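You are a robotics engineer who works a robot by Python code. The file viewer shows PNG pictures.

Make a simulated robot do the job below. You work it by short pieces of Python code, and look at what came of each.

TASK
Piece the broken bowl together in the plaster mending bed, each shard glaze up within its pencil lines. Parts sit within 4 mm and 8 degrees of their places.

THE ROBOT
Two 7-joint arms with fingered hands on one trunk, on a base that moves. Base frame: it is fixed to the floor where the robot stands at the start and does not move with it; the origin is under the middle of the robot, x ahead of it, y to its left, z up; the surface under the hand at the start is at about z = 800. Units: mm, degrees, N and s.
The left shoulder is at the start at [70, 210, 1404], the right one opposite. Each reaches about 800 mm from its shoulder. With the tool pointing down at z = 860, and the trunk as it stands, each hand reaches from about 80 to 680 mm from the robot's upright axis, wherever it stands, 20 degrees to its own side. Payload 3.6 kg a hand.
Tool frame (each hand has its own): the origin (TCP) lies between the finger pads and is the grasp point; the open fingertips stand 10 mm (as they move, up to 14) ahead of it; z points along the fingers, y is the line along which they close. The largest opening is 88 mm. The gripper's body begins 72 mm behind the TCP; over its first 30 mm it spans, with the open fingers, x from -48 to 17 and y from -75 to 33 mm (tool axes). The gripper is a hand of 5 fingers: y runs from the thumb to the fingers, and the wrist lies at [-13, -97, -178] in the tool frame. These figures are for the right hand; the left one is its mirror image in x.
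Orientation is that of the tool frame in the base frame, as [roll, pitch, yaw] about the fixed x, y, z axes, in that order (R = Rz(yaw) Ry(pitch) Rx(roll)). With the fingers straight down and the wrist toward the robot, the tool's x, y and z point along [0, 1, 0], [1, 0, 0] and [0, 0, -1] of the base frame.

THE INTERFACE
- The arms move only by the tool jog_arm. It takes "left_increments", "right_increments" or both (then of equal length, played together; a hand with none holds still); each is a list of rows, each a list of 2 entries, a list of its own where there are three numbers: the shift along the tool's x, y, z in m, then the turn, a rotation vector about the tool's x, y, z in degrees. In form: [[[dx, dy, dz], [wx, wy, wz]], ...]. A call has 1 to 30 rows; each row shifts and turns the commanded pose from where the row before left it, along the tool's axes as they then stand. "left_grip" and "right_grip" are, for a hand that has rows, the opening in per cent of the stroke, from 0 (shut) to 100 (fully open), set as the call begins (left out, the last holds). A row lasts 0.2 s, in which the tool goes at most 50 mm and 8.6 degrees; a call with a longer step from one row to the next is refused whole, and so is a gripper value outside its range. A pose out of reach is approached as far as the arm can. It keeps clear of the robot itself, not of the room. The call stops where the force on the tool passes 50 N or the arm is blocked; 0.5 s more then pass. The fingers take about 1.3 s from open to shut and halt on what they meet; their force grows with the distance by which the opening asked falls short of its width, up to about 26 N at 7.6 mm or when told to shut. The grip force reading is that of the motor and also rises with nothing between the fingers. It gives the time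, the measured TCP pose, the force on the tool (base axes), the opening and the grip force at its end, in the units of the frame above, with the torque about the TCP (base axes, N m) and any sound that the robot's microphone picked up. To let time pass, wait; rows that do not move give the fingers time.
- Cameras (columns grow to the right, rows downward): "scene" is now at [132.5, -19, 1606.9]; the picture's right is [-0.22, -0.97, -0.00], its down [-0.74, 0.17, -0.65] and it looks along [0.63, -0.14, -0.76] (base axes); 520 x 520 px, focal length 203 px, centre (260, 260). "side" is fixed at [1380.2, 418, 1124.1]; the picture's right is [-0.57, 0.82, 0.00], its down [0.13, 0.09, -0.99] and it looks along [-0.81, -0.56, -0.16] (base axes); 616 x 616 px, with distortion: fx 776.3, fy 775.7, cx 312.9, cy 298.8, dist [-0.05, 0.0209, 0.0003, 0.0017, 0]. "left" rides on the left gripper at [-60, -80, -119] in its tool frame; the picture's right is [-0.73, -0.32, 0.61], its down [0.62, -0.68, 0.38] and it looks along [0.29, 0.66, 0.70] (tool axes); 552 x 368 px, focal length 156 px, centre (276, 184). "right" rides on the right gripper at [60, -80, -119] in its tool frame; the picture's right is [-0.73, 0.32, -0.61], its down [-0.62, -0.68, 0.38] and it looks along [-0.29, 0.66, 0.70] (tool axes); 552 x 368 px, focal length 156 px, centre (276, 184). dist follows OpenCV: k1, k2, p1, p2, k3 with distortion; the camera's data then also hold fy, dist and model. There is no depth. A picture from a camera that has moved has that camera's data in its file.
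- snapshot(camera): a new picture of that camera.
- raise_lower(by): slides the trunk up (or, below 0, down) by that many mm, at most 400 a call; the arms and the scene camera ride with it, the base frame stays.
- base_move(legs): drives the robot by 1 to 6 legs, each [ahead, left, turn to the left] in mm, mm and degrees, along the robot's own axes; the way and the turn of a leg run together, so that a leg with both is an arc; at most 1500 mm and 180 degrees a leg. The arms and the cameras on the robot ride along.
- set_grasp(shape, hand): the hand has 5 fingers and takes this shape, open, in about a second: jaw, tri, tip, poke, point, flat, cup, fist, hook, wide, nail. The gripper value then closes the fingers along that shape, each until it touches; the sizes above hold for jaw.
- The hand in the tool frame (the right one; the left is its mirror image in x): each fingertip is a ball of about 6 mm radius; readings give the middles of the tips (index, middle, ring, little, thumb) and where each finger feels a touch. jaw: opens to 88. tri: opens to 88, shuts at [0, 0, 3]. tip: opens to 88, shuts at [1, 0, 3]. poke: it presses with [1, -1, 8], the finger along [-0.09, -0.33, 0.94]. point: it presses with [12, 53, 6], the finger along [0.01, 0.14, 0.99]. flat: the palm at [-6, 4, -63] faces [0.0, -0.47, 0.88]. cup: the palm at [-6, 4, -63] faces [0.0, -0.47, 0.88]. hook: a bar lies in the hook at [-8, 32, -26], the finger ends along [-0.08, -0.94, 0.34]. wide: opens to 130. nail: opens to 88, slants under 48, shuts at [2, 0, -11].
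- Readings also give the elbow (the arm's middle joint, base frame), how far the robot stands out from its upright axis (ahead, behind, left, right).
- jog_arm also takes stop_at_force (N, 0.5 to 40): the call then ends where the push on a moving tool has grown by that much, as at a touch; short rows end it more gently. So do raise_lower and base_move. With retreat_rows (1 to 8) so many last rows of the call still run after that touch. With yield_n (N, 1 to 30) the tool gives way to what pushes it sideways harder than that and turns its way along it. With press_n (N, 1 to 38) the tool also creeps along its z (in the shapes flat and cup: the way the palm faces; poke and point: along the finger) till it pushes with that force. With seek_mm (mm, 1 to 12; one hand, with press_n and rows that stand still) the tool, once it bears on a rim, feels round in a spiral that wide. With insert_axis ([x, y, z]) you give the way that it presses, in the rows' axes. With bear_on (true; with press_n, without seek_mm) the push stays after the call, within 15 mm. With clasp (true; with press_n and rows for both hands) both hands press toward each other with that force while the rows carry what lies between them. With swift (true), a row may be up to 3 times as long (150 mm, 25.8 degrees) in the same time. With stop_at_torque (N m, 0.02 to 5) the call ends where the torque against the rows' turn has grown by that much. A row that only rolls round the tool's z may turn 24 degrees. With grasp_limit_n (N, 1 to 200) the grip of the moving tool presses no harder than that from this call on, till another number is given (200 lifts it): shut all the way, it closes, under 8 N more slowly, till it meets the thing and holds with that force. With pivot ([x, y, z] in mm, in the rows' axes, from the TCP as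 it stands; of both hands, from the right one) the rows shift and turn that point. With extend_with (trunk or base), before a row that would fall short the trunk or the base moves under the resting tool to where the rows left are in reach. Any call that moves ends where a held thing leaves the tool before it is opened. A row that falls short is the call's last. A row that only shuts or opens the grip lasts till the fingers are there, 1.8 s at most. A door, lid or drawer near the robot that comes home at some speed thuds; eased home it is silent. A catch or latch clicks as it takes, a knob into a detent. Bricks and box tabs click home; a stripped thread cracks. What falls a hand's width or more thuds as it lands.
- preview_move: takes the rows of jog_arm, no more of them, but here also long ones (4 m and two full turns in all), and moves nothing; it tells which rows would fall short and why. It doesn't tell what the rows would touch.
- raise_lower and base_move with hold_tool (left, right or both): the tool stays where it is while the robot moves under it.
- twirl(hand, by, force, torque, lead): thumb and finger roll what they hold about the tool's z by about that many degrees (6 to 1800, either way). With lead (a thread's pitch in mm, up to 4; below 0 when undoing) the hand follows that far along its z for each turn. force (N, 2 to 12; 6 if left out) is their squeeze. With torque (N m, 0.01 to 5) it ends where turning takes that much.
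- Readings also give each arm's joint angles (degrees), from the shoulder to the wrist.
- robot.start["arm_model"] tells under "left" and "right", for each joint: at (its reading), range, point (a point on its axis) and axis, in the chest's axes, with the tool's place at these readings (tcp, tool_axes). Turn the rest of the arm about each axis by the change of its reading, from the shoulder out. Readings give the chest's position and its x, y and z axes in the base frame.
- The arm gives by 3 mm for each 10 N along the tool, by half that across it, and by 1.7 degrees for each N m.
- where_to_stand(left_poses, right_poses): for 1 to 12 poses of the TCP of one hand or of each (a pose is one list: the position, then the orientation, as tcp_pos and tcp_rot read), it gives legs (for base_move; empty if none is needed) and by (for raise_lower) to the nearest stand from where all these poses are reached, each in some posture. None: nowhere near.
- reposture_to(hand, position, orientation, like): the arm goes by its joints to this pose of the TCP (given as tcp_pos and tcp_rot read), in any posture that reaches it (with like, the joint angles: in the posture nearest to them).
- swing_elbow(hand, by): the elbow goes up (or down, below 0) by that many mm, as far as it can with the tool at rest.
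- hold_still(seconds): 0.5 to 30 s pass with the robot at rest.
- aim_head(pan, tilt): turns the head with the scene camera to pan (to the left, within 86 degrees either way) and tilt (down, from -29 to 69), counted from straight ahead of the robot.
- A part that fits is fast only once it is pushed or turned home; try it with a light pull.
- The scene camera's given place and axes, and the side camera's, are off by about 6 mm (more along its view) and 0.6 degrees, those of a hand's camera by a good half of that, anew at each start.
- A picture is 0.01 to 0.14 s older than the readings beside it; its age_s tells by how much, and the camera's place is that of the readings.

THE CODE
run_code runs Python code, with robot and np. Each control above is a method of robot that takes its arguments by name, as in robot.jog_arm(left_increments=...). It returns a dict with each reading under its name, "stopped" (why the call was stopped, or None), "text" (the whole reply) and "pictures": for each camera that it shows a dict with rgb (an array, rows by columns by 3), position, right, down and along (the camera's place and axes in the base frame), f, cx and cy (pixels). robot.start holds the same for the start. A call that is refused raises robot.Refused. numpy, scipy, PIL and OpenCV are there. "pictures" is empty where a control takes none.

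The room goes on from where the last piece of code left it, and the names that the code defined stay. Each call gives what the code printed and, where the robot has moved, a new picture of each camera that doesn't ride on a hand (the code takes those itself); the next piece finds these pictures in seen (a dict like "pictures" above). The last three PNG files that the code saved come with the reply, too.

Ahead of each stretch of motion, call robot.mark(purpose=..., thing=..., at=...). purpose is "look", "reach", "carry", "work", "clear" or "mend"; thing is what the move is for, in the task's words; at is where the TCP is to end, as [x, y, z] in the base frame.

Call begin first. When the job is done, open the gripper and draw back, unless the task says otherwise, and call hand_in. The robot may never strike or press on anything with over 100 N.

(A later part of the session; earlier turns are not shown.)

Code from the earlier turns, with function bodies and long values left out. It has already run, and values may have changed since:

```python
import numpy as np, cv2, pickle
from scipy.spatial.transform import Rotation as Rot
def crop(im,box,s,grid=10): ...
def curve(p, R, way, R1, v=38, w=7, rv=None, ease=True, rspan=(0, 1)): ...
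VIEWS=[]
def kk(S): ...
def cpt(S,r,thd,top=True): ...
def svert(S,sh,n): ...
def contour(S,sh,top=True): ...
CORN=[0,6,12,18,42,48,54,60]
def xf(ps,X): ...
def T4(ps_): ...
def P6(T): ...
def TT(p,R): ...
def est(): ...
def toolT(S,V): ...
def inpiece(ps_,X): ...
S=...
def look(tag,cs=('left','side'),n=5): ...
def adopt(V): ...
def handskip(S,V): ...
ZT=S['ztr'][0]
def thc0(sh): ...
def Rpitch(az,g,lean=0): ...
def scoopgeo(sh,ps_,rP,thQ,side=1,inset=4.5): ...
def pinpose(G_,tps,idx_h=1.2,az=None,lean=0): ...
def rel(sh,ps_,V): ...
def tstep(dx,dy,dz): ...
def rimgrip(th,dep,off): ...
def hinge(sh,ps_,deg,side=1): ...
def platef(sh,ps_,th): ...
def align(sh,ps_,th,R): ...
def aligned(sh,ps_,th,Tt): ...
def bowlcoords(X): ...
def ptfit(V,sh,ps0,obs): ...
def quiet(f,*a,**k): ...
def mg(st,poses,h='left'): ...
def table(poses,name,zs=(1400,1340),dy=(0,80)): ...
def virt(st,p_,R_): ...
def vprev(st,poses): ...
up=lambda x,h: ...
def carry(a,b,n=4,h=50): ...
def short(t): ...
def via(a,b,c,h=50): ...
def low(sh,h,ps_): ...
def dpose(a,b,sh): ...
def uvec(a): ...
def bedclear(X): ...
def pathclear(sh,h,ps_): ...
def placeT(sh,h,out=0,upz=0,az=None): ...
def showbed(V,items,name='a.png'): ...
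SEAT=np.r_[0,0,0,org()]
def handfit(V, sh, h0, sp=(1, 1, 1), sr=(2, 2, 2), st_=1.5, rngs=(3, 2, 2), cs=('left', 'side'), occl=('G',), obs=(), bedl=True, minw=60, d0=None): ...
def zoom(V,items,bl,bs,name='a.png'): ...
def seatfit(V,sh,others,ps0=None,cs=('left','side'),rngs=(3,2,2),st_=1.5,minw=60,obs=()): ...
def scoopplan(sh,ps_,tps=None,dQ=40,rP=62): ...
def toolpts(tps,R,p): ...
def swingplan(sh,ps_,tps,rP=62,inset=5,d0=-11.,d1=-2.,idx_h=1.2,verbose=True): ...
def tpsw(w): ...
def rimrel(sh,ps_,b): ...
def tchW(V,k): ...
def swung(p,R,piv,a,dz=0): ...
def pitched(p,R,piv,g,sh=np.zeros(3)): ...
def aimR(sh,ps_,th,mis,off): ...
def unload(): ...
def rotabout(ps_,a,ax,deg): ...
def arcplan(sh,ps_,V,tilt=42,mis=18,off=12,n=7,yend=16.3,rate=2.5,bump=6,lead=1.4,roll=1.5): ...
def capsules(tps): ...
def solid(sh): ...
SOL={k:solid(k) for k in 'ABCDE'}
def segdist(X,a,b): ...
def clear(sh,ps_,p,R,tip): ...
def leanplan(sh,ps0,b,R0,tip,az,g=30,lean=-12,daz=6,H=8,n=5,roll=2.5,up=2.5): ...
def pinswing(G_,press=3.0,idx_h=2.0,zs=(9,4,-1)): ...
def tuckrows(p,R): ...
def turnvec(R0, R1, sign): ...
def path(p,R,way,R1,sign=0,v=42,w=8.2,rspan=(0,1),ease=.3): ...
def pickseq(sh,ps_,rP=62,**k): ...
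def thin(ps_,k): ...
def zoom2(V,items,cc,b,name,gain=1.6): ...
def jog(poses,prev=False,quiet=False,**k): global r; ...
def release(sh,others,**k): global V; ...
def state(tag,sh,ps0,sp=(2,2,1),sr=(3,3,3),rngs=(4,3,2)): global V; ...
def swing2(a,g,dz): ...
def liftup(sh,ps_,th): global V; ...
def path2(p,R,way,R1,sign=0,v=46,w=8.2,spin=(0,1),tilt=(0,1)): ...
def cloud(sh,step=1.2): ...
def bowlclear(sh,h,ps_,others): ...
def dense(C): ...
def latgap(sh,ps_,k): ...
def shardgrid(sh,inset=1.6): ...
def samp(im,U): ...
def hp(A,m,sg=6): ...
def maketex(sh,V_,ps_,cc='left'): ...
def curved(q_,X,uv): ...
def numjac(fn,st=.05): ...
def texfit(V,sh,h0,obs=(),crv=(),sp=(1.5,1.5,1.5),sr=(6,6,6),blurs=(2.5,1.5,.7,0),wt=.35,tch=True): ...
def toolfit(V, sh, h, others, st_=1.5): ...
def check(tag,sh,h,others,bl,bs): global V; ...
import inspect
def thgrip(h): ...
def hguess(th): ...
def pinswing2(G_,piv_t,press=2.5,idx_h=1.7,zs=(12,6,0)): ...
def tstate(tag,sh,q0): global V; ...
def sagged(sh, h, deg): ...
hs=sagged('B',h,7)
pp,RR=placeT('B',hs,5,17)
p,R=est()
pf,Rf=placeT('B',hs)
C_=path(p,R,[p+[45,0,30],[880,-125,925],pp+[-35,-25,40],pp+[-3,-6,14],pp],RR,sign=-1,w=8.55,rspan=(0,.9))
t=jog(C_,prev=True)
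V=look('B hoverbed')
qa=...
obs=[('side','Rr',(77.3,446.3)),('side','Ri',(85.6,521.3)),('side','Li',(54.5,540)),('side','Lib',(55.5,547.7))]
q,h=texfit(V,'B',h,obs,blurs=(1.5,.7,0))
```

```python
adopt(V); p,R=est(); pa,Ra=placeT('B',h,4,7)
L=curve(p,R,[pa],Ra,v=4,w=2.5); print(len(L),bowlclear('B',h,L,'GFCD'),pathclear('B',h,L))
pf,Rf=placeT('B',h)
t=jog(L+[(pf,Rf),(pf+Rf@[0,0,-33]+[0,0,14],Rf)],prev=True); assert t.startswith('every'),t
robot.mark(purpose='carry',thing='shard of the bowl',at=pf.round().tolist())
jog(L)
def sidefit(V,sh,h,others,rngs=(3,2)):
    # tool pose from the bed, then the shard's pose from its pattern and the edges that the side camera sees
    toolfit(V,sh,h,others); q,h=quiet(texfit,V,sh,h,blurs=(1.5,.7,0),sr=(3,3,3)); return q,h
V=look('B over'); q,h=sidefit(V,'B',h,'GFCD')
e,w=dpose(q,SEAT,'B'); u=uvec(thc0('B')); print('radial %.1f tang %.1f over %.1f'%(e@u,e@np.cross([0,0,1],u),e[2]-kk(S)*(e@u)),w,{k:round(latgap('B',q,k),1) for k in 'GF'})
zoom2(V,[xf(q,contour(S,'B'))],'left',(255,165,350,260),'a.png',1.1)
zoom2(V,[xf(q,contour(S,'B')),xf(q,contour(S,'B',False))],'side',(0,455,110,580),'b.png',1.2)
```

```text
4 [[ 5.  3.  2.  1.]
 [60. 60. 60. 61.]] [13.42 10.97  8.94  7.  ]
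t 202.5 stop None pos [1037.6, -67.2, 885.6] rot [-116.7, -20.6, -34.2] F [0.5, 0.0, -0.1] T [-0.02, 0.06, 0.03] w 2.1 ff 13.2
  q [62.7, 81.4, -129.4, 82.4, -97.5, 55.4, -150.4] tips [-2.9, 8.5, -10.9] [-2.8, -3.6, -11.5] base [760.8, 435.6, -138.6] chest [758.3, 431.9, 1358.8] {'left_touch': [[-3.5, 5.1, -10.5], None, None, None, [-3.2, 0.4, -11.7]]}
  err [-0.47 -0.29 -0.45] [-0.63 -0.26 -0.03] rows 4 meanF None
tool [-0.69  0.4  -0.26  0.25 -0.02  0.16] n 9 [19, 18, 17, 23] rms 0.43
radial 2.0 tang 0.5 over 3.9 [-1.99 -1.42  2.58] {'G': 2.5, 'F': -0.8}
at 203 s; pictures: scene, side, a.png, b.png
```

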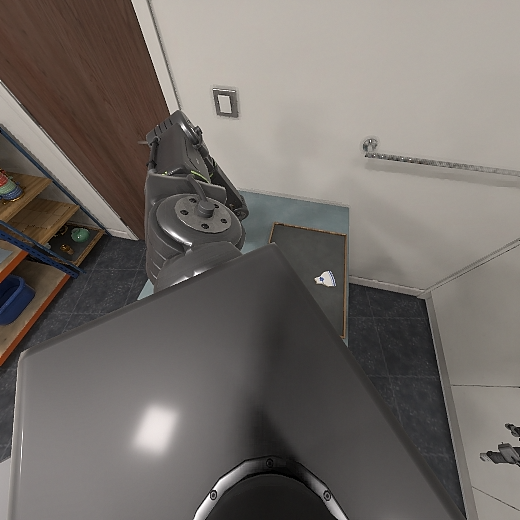

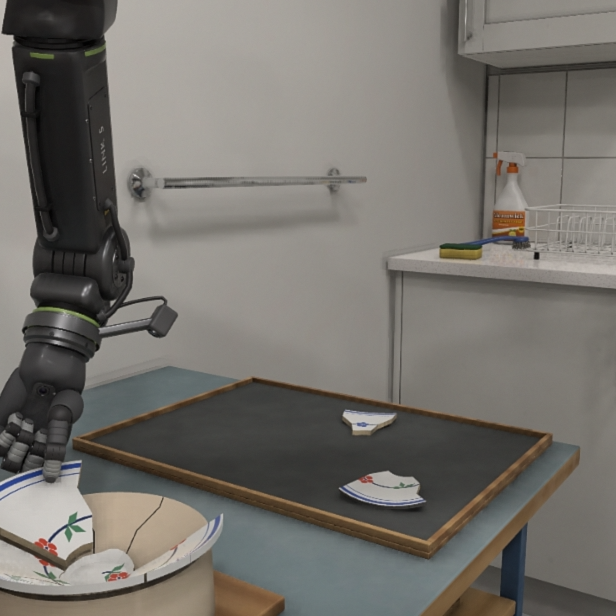

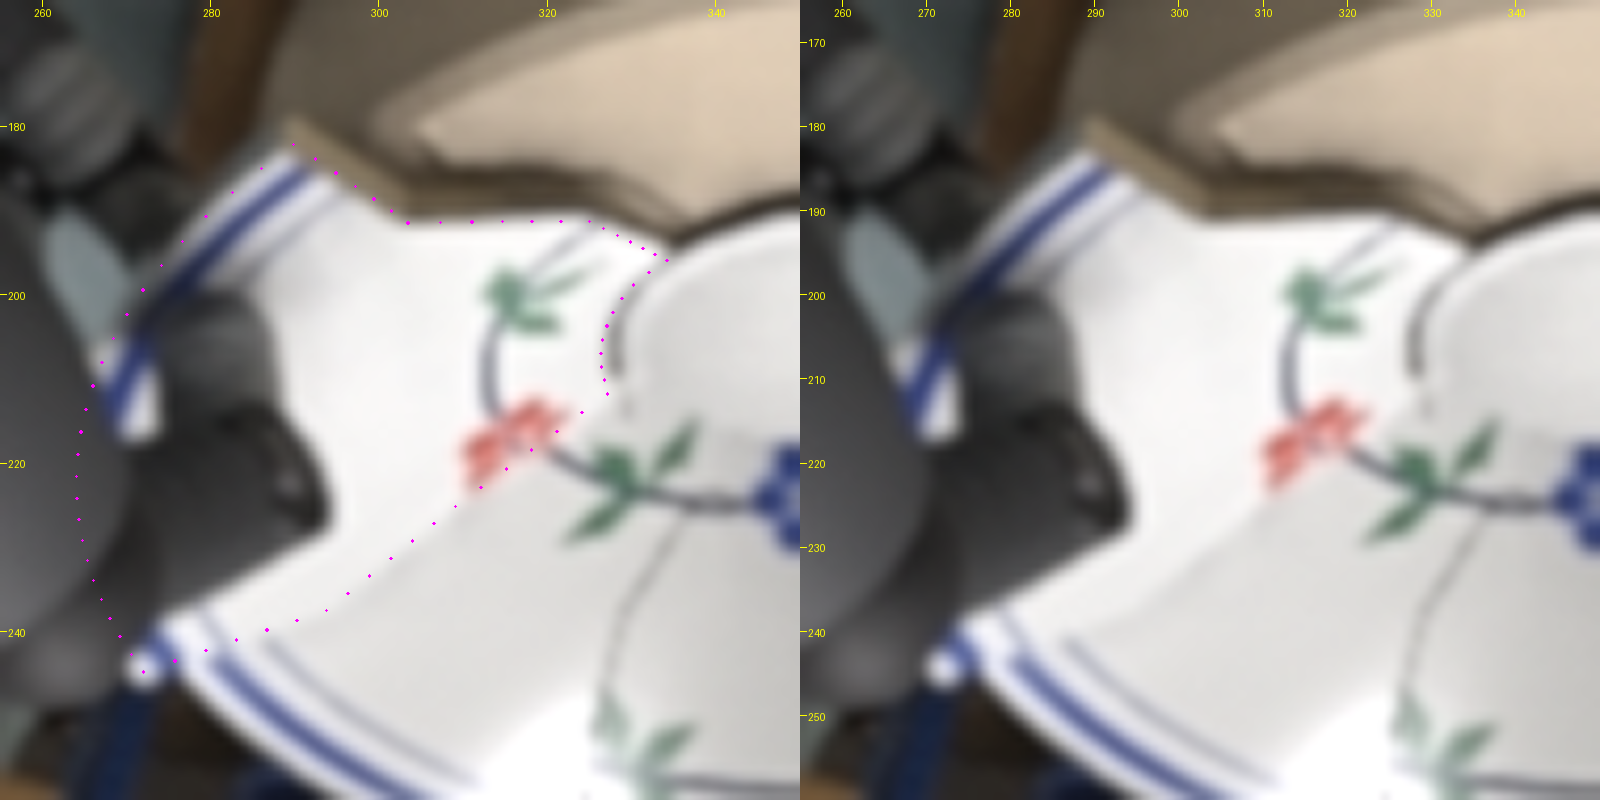

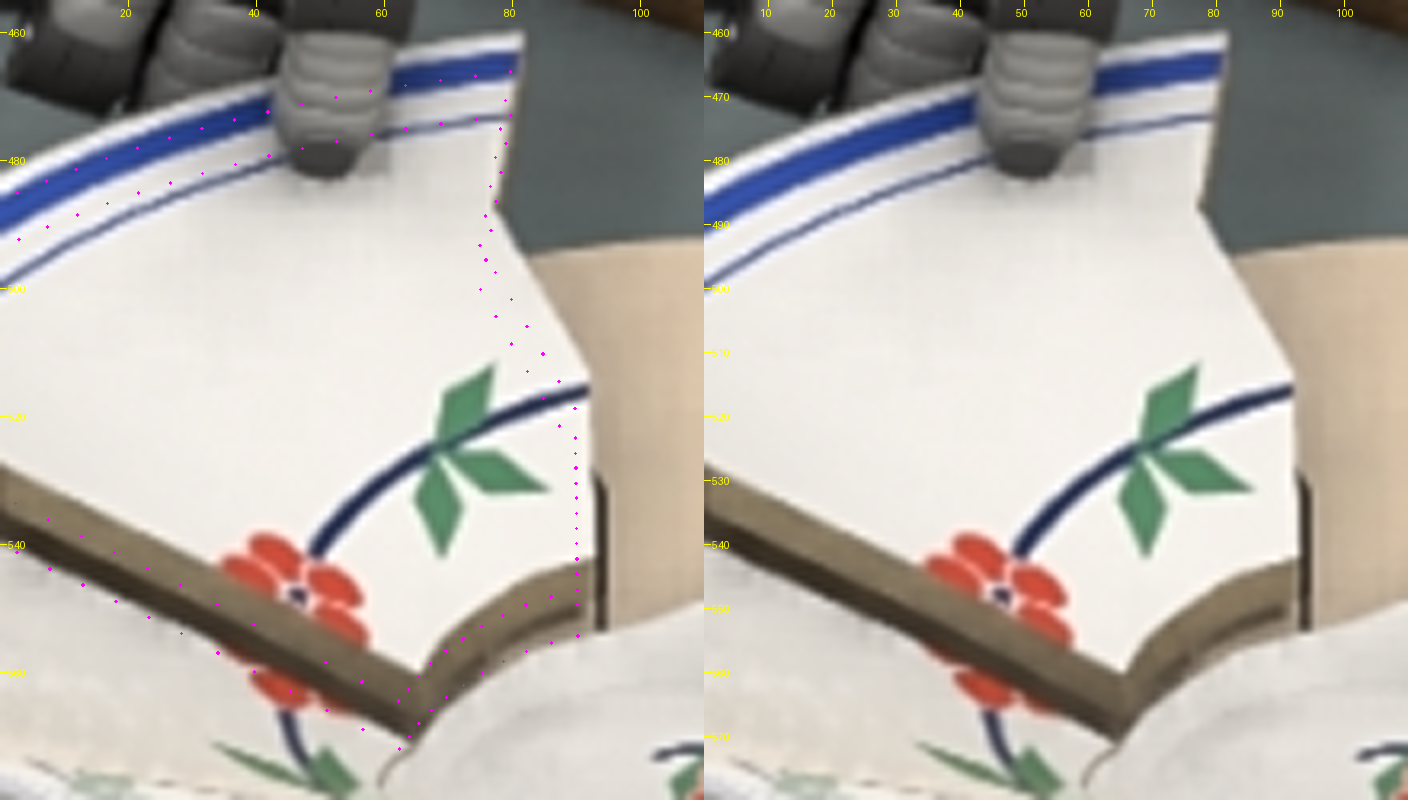

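```python
obs=[('side','Rr',(81.6,460.2)),('side','Ri',(92.3,542.3)),('side','Li',(65.4,560.8))]
crv=[(True,np.array([1.,481.2])),(True,np.array([22.,473.0]))]
q,h=texfit(V,'B',h,obs,crv,blurs=(1.5,.7,0),sp=(3,3,3)); print({k:round(latgap('B',q,k),1) for k in 'GF'})
zoom2(V,[xf(q,contour(S,'B'))],'left',(255,165,350,260),'a.png',1.1)
zoom2(V,[xf(q,contour(S,'B')),xf(SEAT,contour(S,'B'))],'side',(0,455,110,580),'b.png',1.2)
```

```text
texfit inhand [-0.5  -2.68 -3.27 -0.89 -0.36 -0.27] rms 0.55 obs [array([0. , 0.7]), array([-0.1, -0.2]), array([-0.9, -1.3])] touch [[256.5, 9.6, -0.1], [256.0, 8.2, 4.5]]
  to seat: radial 2.6 tang -2.1 over-surface 6.5 turn [-2.84 -0.91  2.71]
{'G': 1.9, 'F': 1.6}
at 203 s; pictures: a.png, b.png
```

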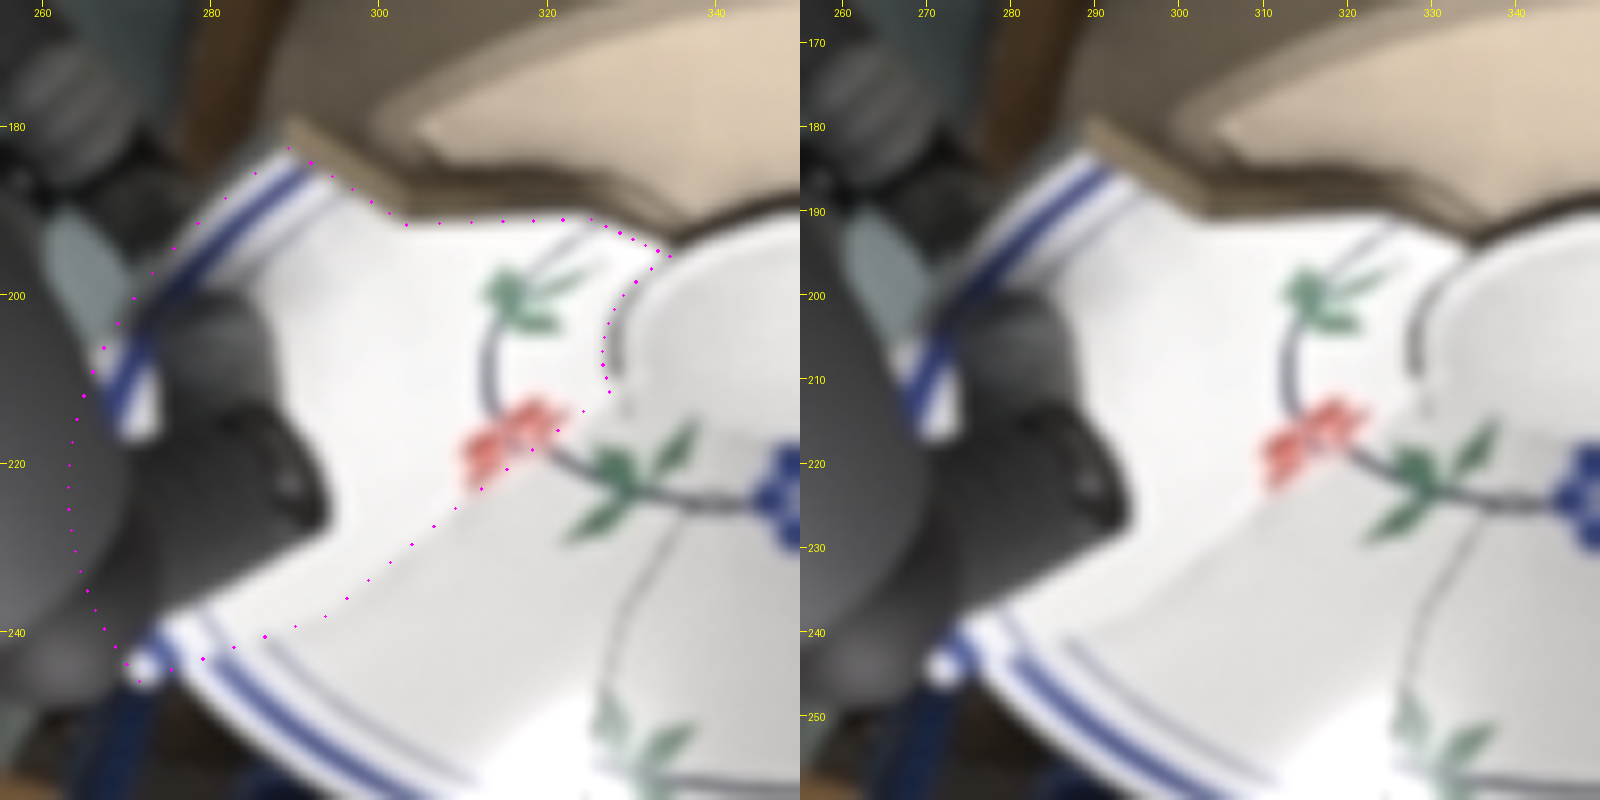

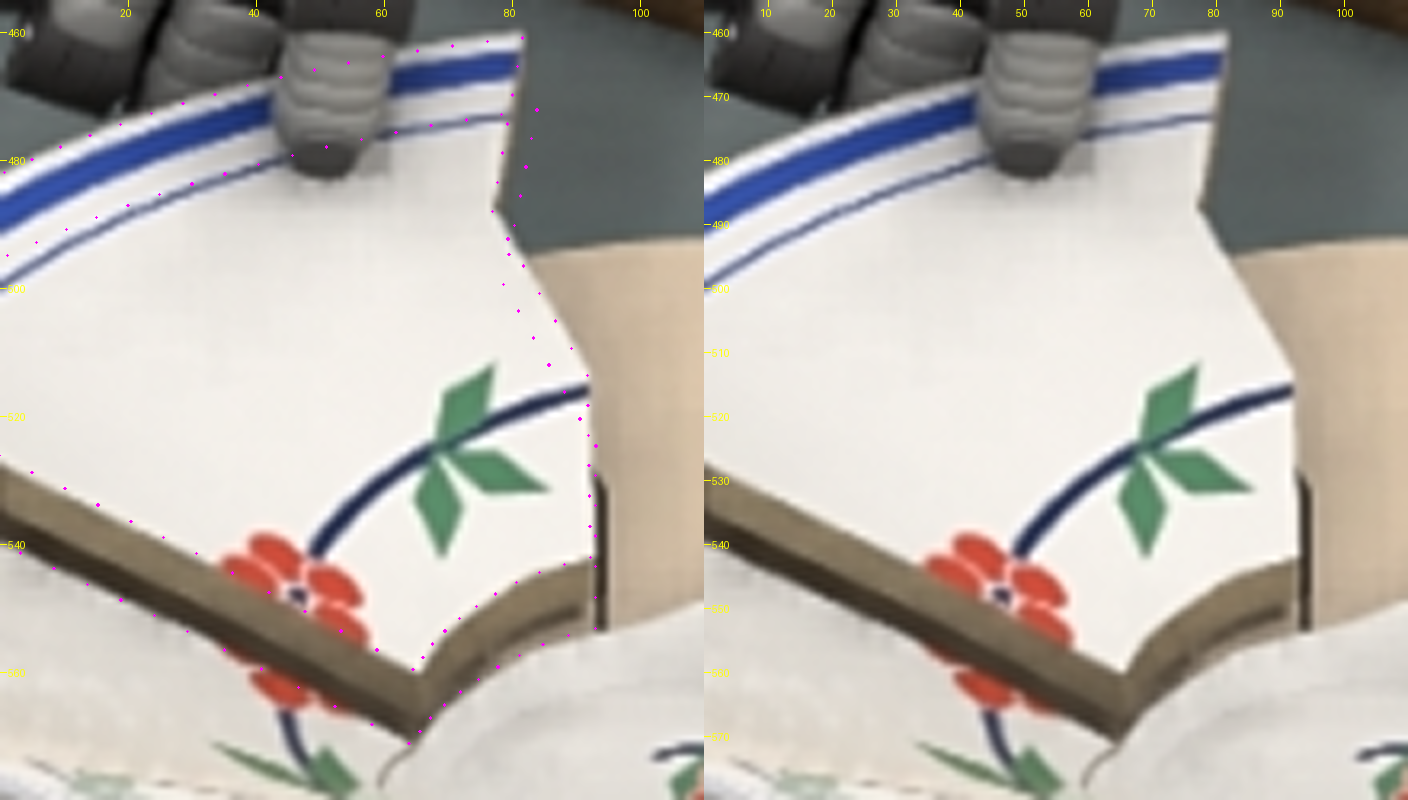

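```python
adopt(V); tg=np.cross([0,0,1],uvec(thc0('B')))
L=[(placeT('B',h,o,u)[0]+tg*t_,placeT('B',h,o,u)[1]) for o,u,t_ in ((3.3,5.5,-1.3),(3.3,3,-1.0),(3,1,-.8),(2,.3,-.4),(1,0,0),(.6,-.3,0))]
print([[round(latgap('B',P6(TT(*x)@T4(h)),k),1) for k in 'GF'] for x in L])
t=jog(L,prev=True); assert t.startswith('every'),t
robot.mark(purpose='carry',thing='shard of the bowl',at=L[-1][0].round().tolist())
jog(L,stop_at_force=2.5)
V=look('B down'); toolfit(V,'B',h,'GFCD'); q=P6(toolT(S,V)@T4(h))
zoom2(V,[xf(q,contour(S,'B'))],'left',(255,165,350,260),'a.png',1.0)
zoom2(V,[xf(SEAT,contour(S,'B'))],'side',(0,460,110,585),'b.png',1.2)
```

```text
[[3.1, 1.8], [3.2, 1.5], [3.0, 1.3], [2.3, 0.8], [1.6, 0.2], [1.2, 0.2]]
t 204.0 stop None pos [1037.5, -66.5, 877.7] rot [-114.8, -18.6, -37.7] F [-0.7, 0.4, -1.0] T [0.06, -0.01, -0.01] w 2.0 ff 13.2
  q [60.8, 79.0, -129.5, 79.6, -94.6, 54.0, -155.5] tips [-2.9, 8.5, -10.9] [-3.7, -4.2, -12.3] base [760.8, 435.6, -138.6] chest [758.1, 432.0, 1358.8] {'left_touch': [[-2.9, 4.8, -10.7], None, None, None, [-2.8, -0.1, -11.3]]}
  err [-1.41 -2.12  0.56] [-0.94 -0.45 -0.36] rows 6 meanF None
tool [ 0.42 -1.2   0.24  0.19 -0.19  0.07] n 9 [20, 21, 26, 22] rms 0.50
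at 204 s; pictures: scene, side, a.png, b.png
```

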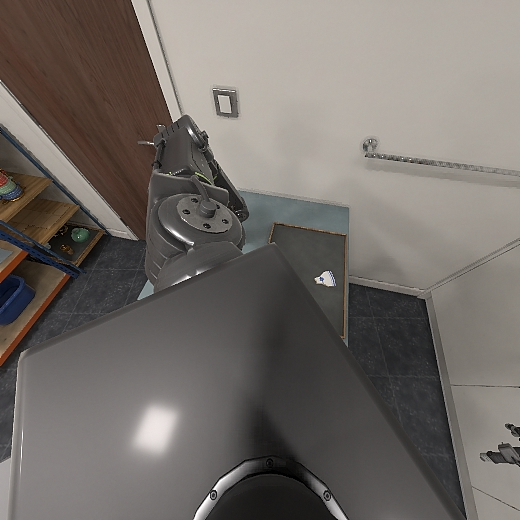

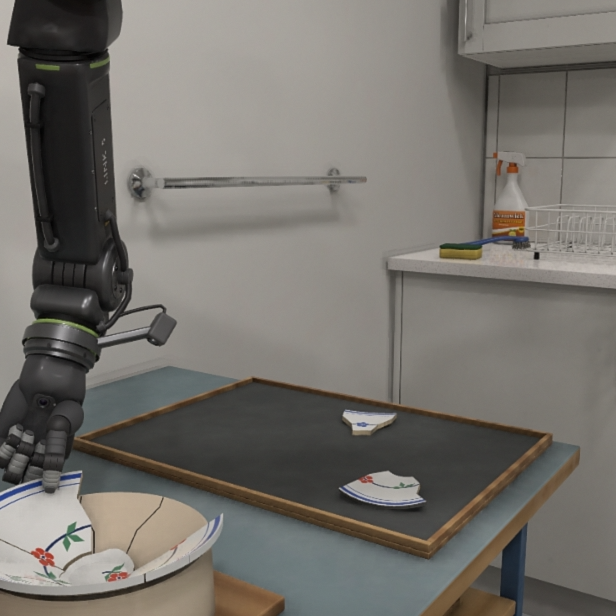

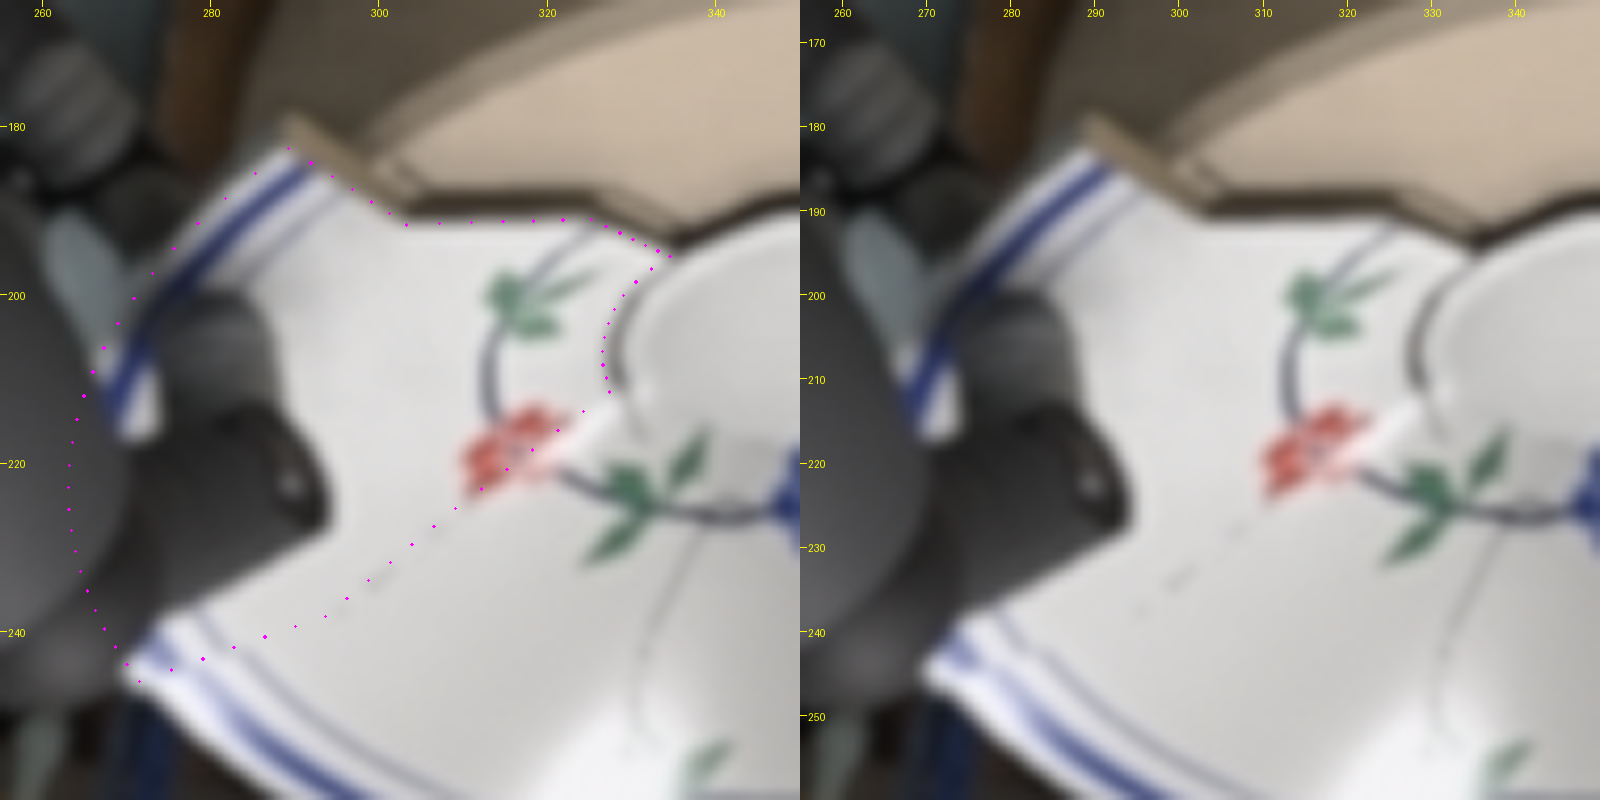

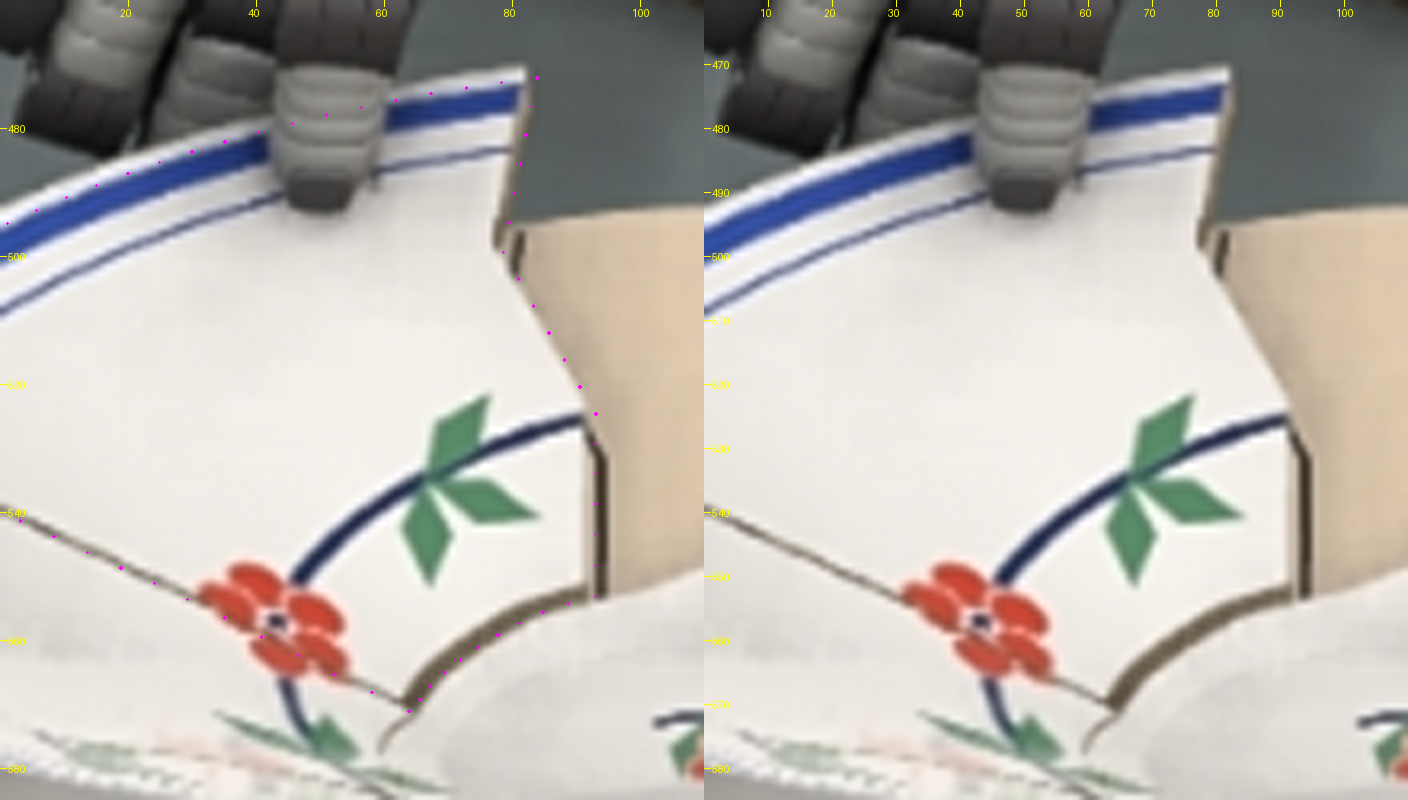

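```python
obs=[('side','Rr',(81.9,470.4)),('side','Ri',(91,551.2)),('side','Li',(62.7,569.7))]
crv=[(True,np.array([1.,492.3])),(True,np.array([22.,483.8]))]
q,h=texfit(V,'B',h,obs,crv,blurs=(1.5,.7,0),sp=(2,2,2),sr=(3,3,3)); print({k:round(latgap('B',q,k),1) for k in 'GF'})
```

```text
texfit inhand [ 0.09 -0.3  -0.39  0.51  0.08  0.11] rms 0.53 obs [array([0.1, 0.6]), array([-0.2, -0.1]), array([-1.1, -1.1])] touch [[256.9, 9.5, -0.1], [256.5, 8.8, 4.8]]
  to seat: radial 2.3 tang -0.0 over-surface -0.4 turn [ 0.41 -0.57  0.05]
{'G': 2.6, 'F': 0.6}
at 204 s; pictures: none, as the robot has not moved
```

```python
adopt(V); p,R=est(); u=uvec(thc0('B'))
L=[(p-u*a+tg*(-.25*a)+[0,0,-kk(S)*a],R) for a in (1,1.8)]
robot.mark(purpose='carry',thing='shard of the bowl',at=L[-1][0].round().tolist())
jog(L,stop_at_force=2.5)
V=look('B down2')
zoom2(V,[xf(SEAT,contour(S,'B'))],'side',(0,460,110,585),'b.png',1.2)
```

```text
t 204.6 stop None pos [1038.3, -64.7, 875.5] rot [-114.8, -18.6, -37.7] F [-1.0, -1.8, 0.2] T [-0.04, 0.06, 0.0] w 2.2 ff 12.8
  q [60.6, 79.0, -129.6, 79.9, -94.8, 53.9, -155.1] tips [-2.9, 8.5, -10.9] [-3.7, -4.2, -12.3] base [760.8, 435.6, -138.6] chest [758.1, 431.9, 1358.8] {'left_touch': [[-3.7, 6.1, -10.3], None, None, None, [-2.8, -0.2, -11.3]]}
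  err [-0.21 -0.49 -0.71] [-0.9  -0.14 -0.36] rows 2 meanF None
at 205 s; pictures: scene, side, b.png
```

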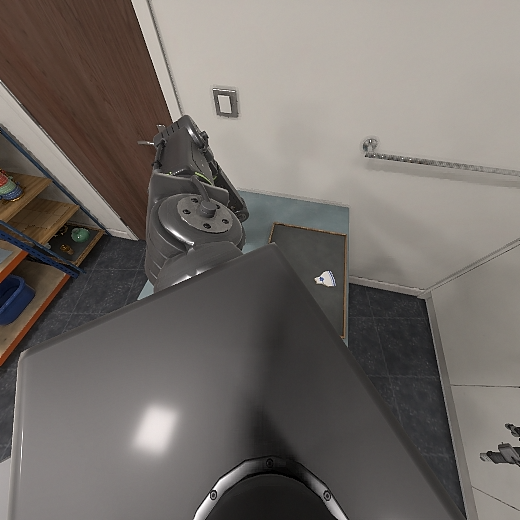

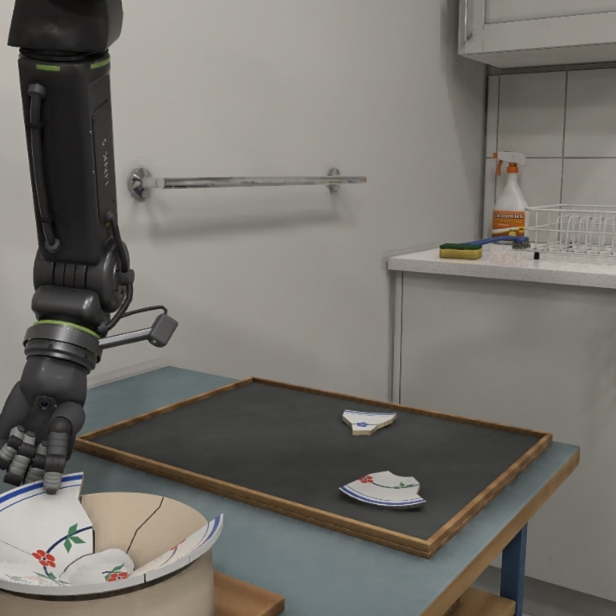

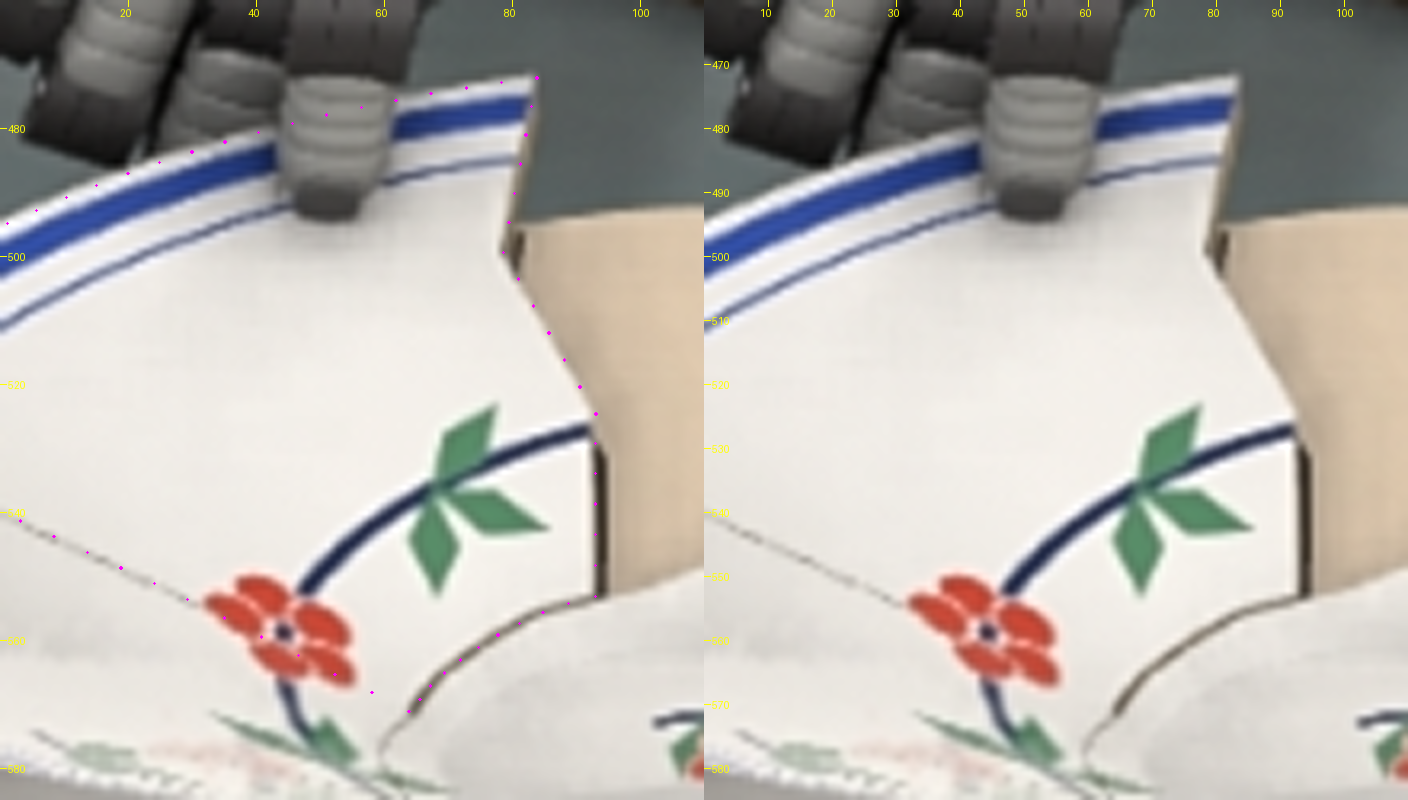

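```python
S['bB']=np.array(SEAT).copy()
p,R=est(); ret=[(p,R),(p,R)]+[(p+R@np.array([0,0,-d])+[0,0,u_],R) for d,u_ in ((5,0),(15,0),(26,4),(33,14))]
t=jog(ret,prev=True); assert t.startswith('every'),t
robot.mark(purpose='clear',thing='shard of the bowl',at=ret[-1][0].round().tolist())
jog(ret,left_grip=30,grasp_limit_n=200)
V=look('B released')
zoom2(V,[xf(SEAT,contour(S,'B'))],'side',(0,460,130,610),'b.png',1.2)
crop(V['left']['rgb'],(260,140,460,290),7).save('a.png')
```

```text
t 207.2 stop None pos [1017.9, -84.6, 904.3] rot [-114.9, -18.5, -37.3] F [-0.1, -0.9, -0.1] T [0.01, -0.02, 0.0] w 26.3 ff 0.1
  q [65.5, 81.5, -126.5, 81.9, -96.2, 61.4, -156.5] tips [-0.7, 19.4, -10.9] [-1.2, -18.7, -12.5] base [760.8, 435.6, -138.6] chest [758.4, 432.2, 1358.7] {}
  err [1.19 0.95 1.34] [-0.7   0.02  0.06] rows 6 meanF None
at 207 s; pictures: scene, side, b.png, a.png
```

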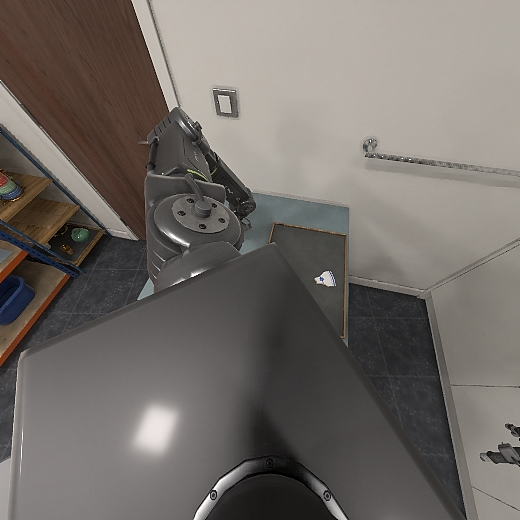

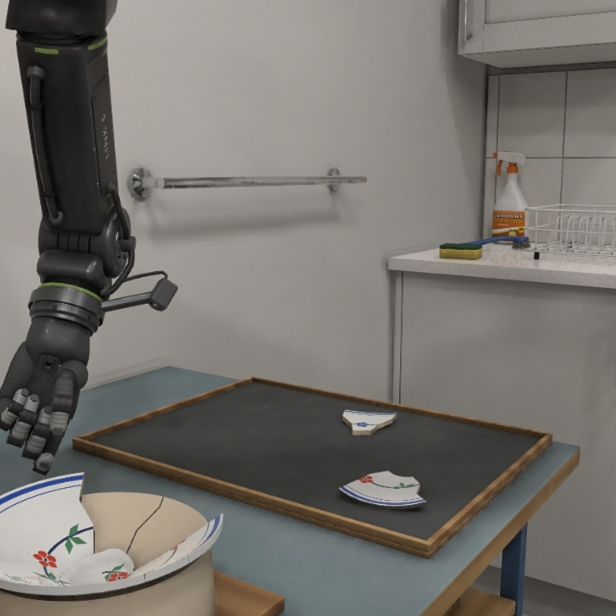

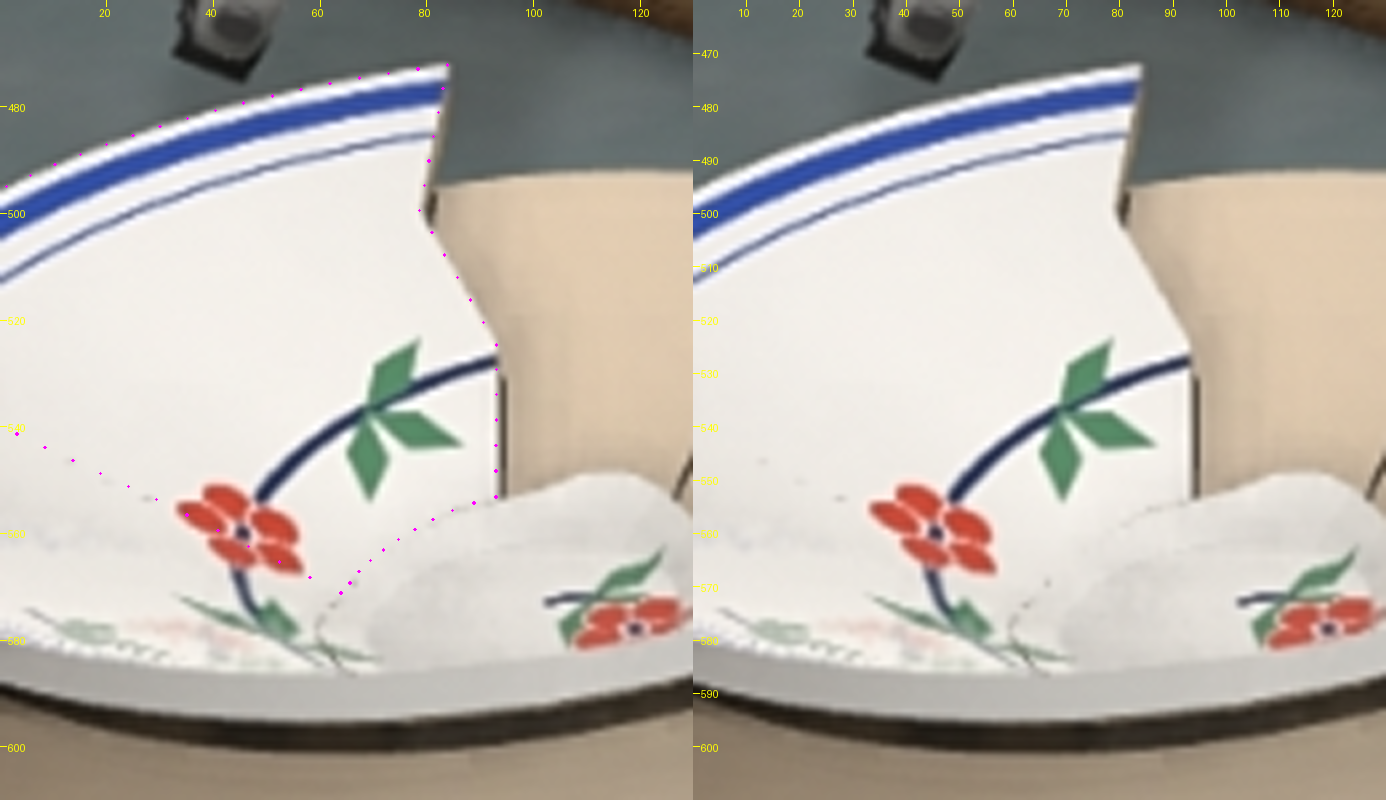

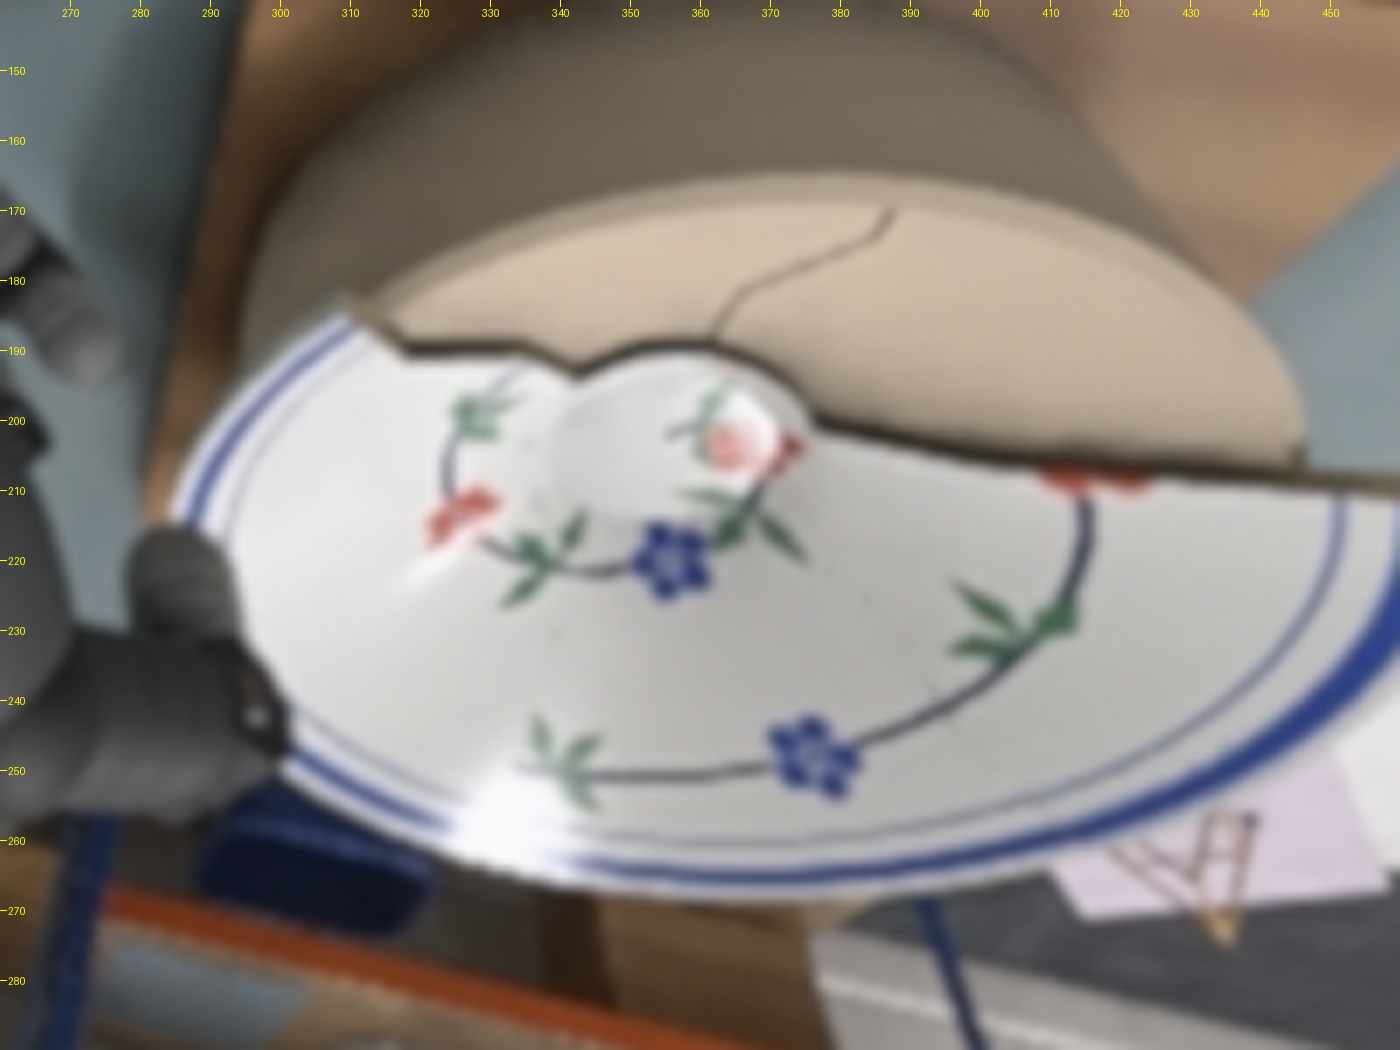

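```python
sc=seen['scene']
def floorpt(p,u,v,z=0):
    d=np.array(p['along'])+np.array(p['right'])*(u-p['cx'])/p['f']+np.array(p['down'])*(v-p['cy'])/p['f']; o=np.array(p['position']); return (o+d*(z-o[2])/d[2]).round()
for uv in ((418,296),(352,288),(440,400),(470,519),(430,340)): print(uv,floorpt(sc,*uv))
crop(sc['rgb'],(320,180,520,520),3).save('a.png')
print(sorted({tuple(np.round(v['r']['robot x, y, heading'],-1)) for v in VIEWS if 'robot x, y, heading' in v['r']}))
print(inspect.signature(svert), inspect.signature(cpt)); print(list(SOL.keys()))
ps=S['pE'].copy(); rel('E',ps,V)
print((xf(ps,contour(S,'E',False))[:,2]-ZT)[CORN].round(1), xf(ps,contour(S,'E'))[CORN].round())
```

```text
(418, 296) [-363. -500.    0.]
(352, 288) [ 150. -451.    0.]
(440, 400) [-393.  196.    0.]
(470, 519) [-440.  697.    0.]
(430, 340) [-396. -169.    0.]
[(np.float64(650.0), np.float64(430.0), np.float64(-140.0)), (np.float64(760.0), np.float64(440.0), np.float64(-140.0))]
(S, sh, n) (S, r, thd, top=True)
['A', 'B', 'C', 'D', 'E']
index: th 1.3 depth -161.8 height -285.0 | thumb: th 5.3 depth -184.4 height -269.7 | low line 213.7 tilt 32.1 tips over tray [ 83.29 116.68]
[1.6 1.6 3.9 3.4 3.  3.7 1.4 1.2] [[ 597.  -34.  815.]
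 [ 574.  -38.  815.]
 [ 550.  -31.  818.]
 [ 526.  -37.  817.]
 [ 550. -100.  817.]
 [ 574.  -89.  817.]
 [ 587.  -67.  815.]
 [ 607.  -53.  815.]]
at 207 s; pictures: a.png
```

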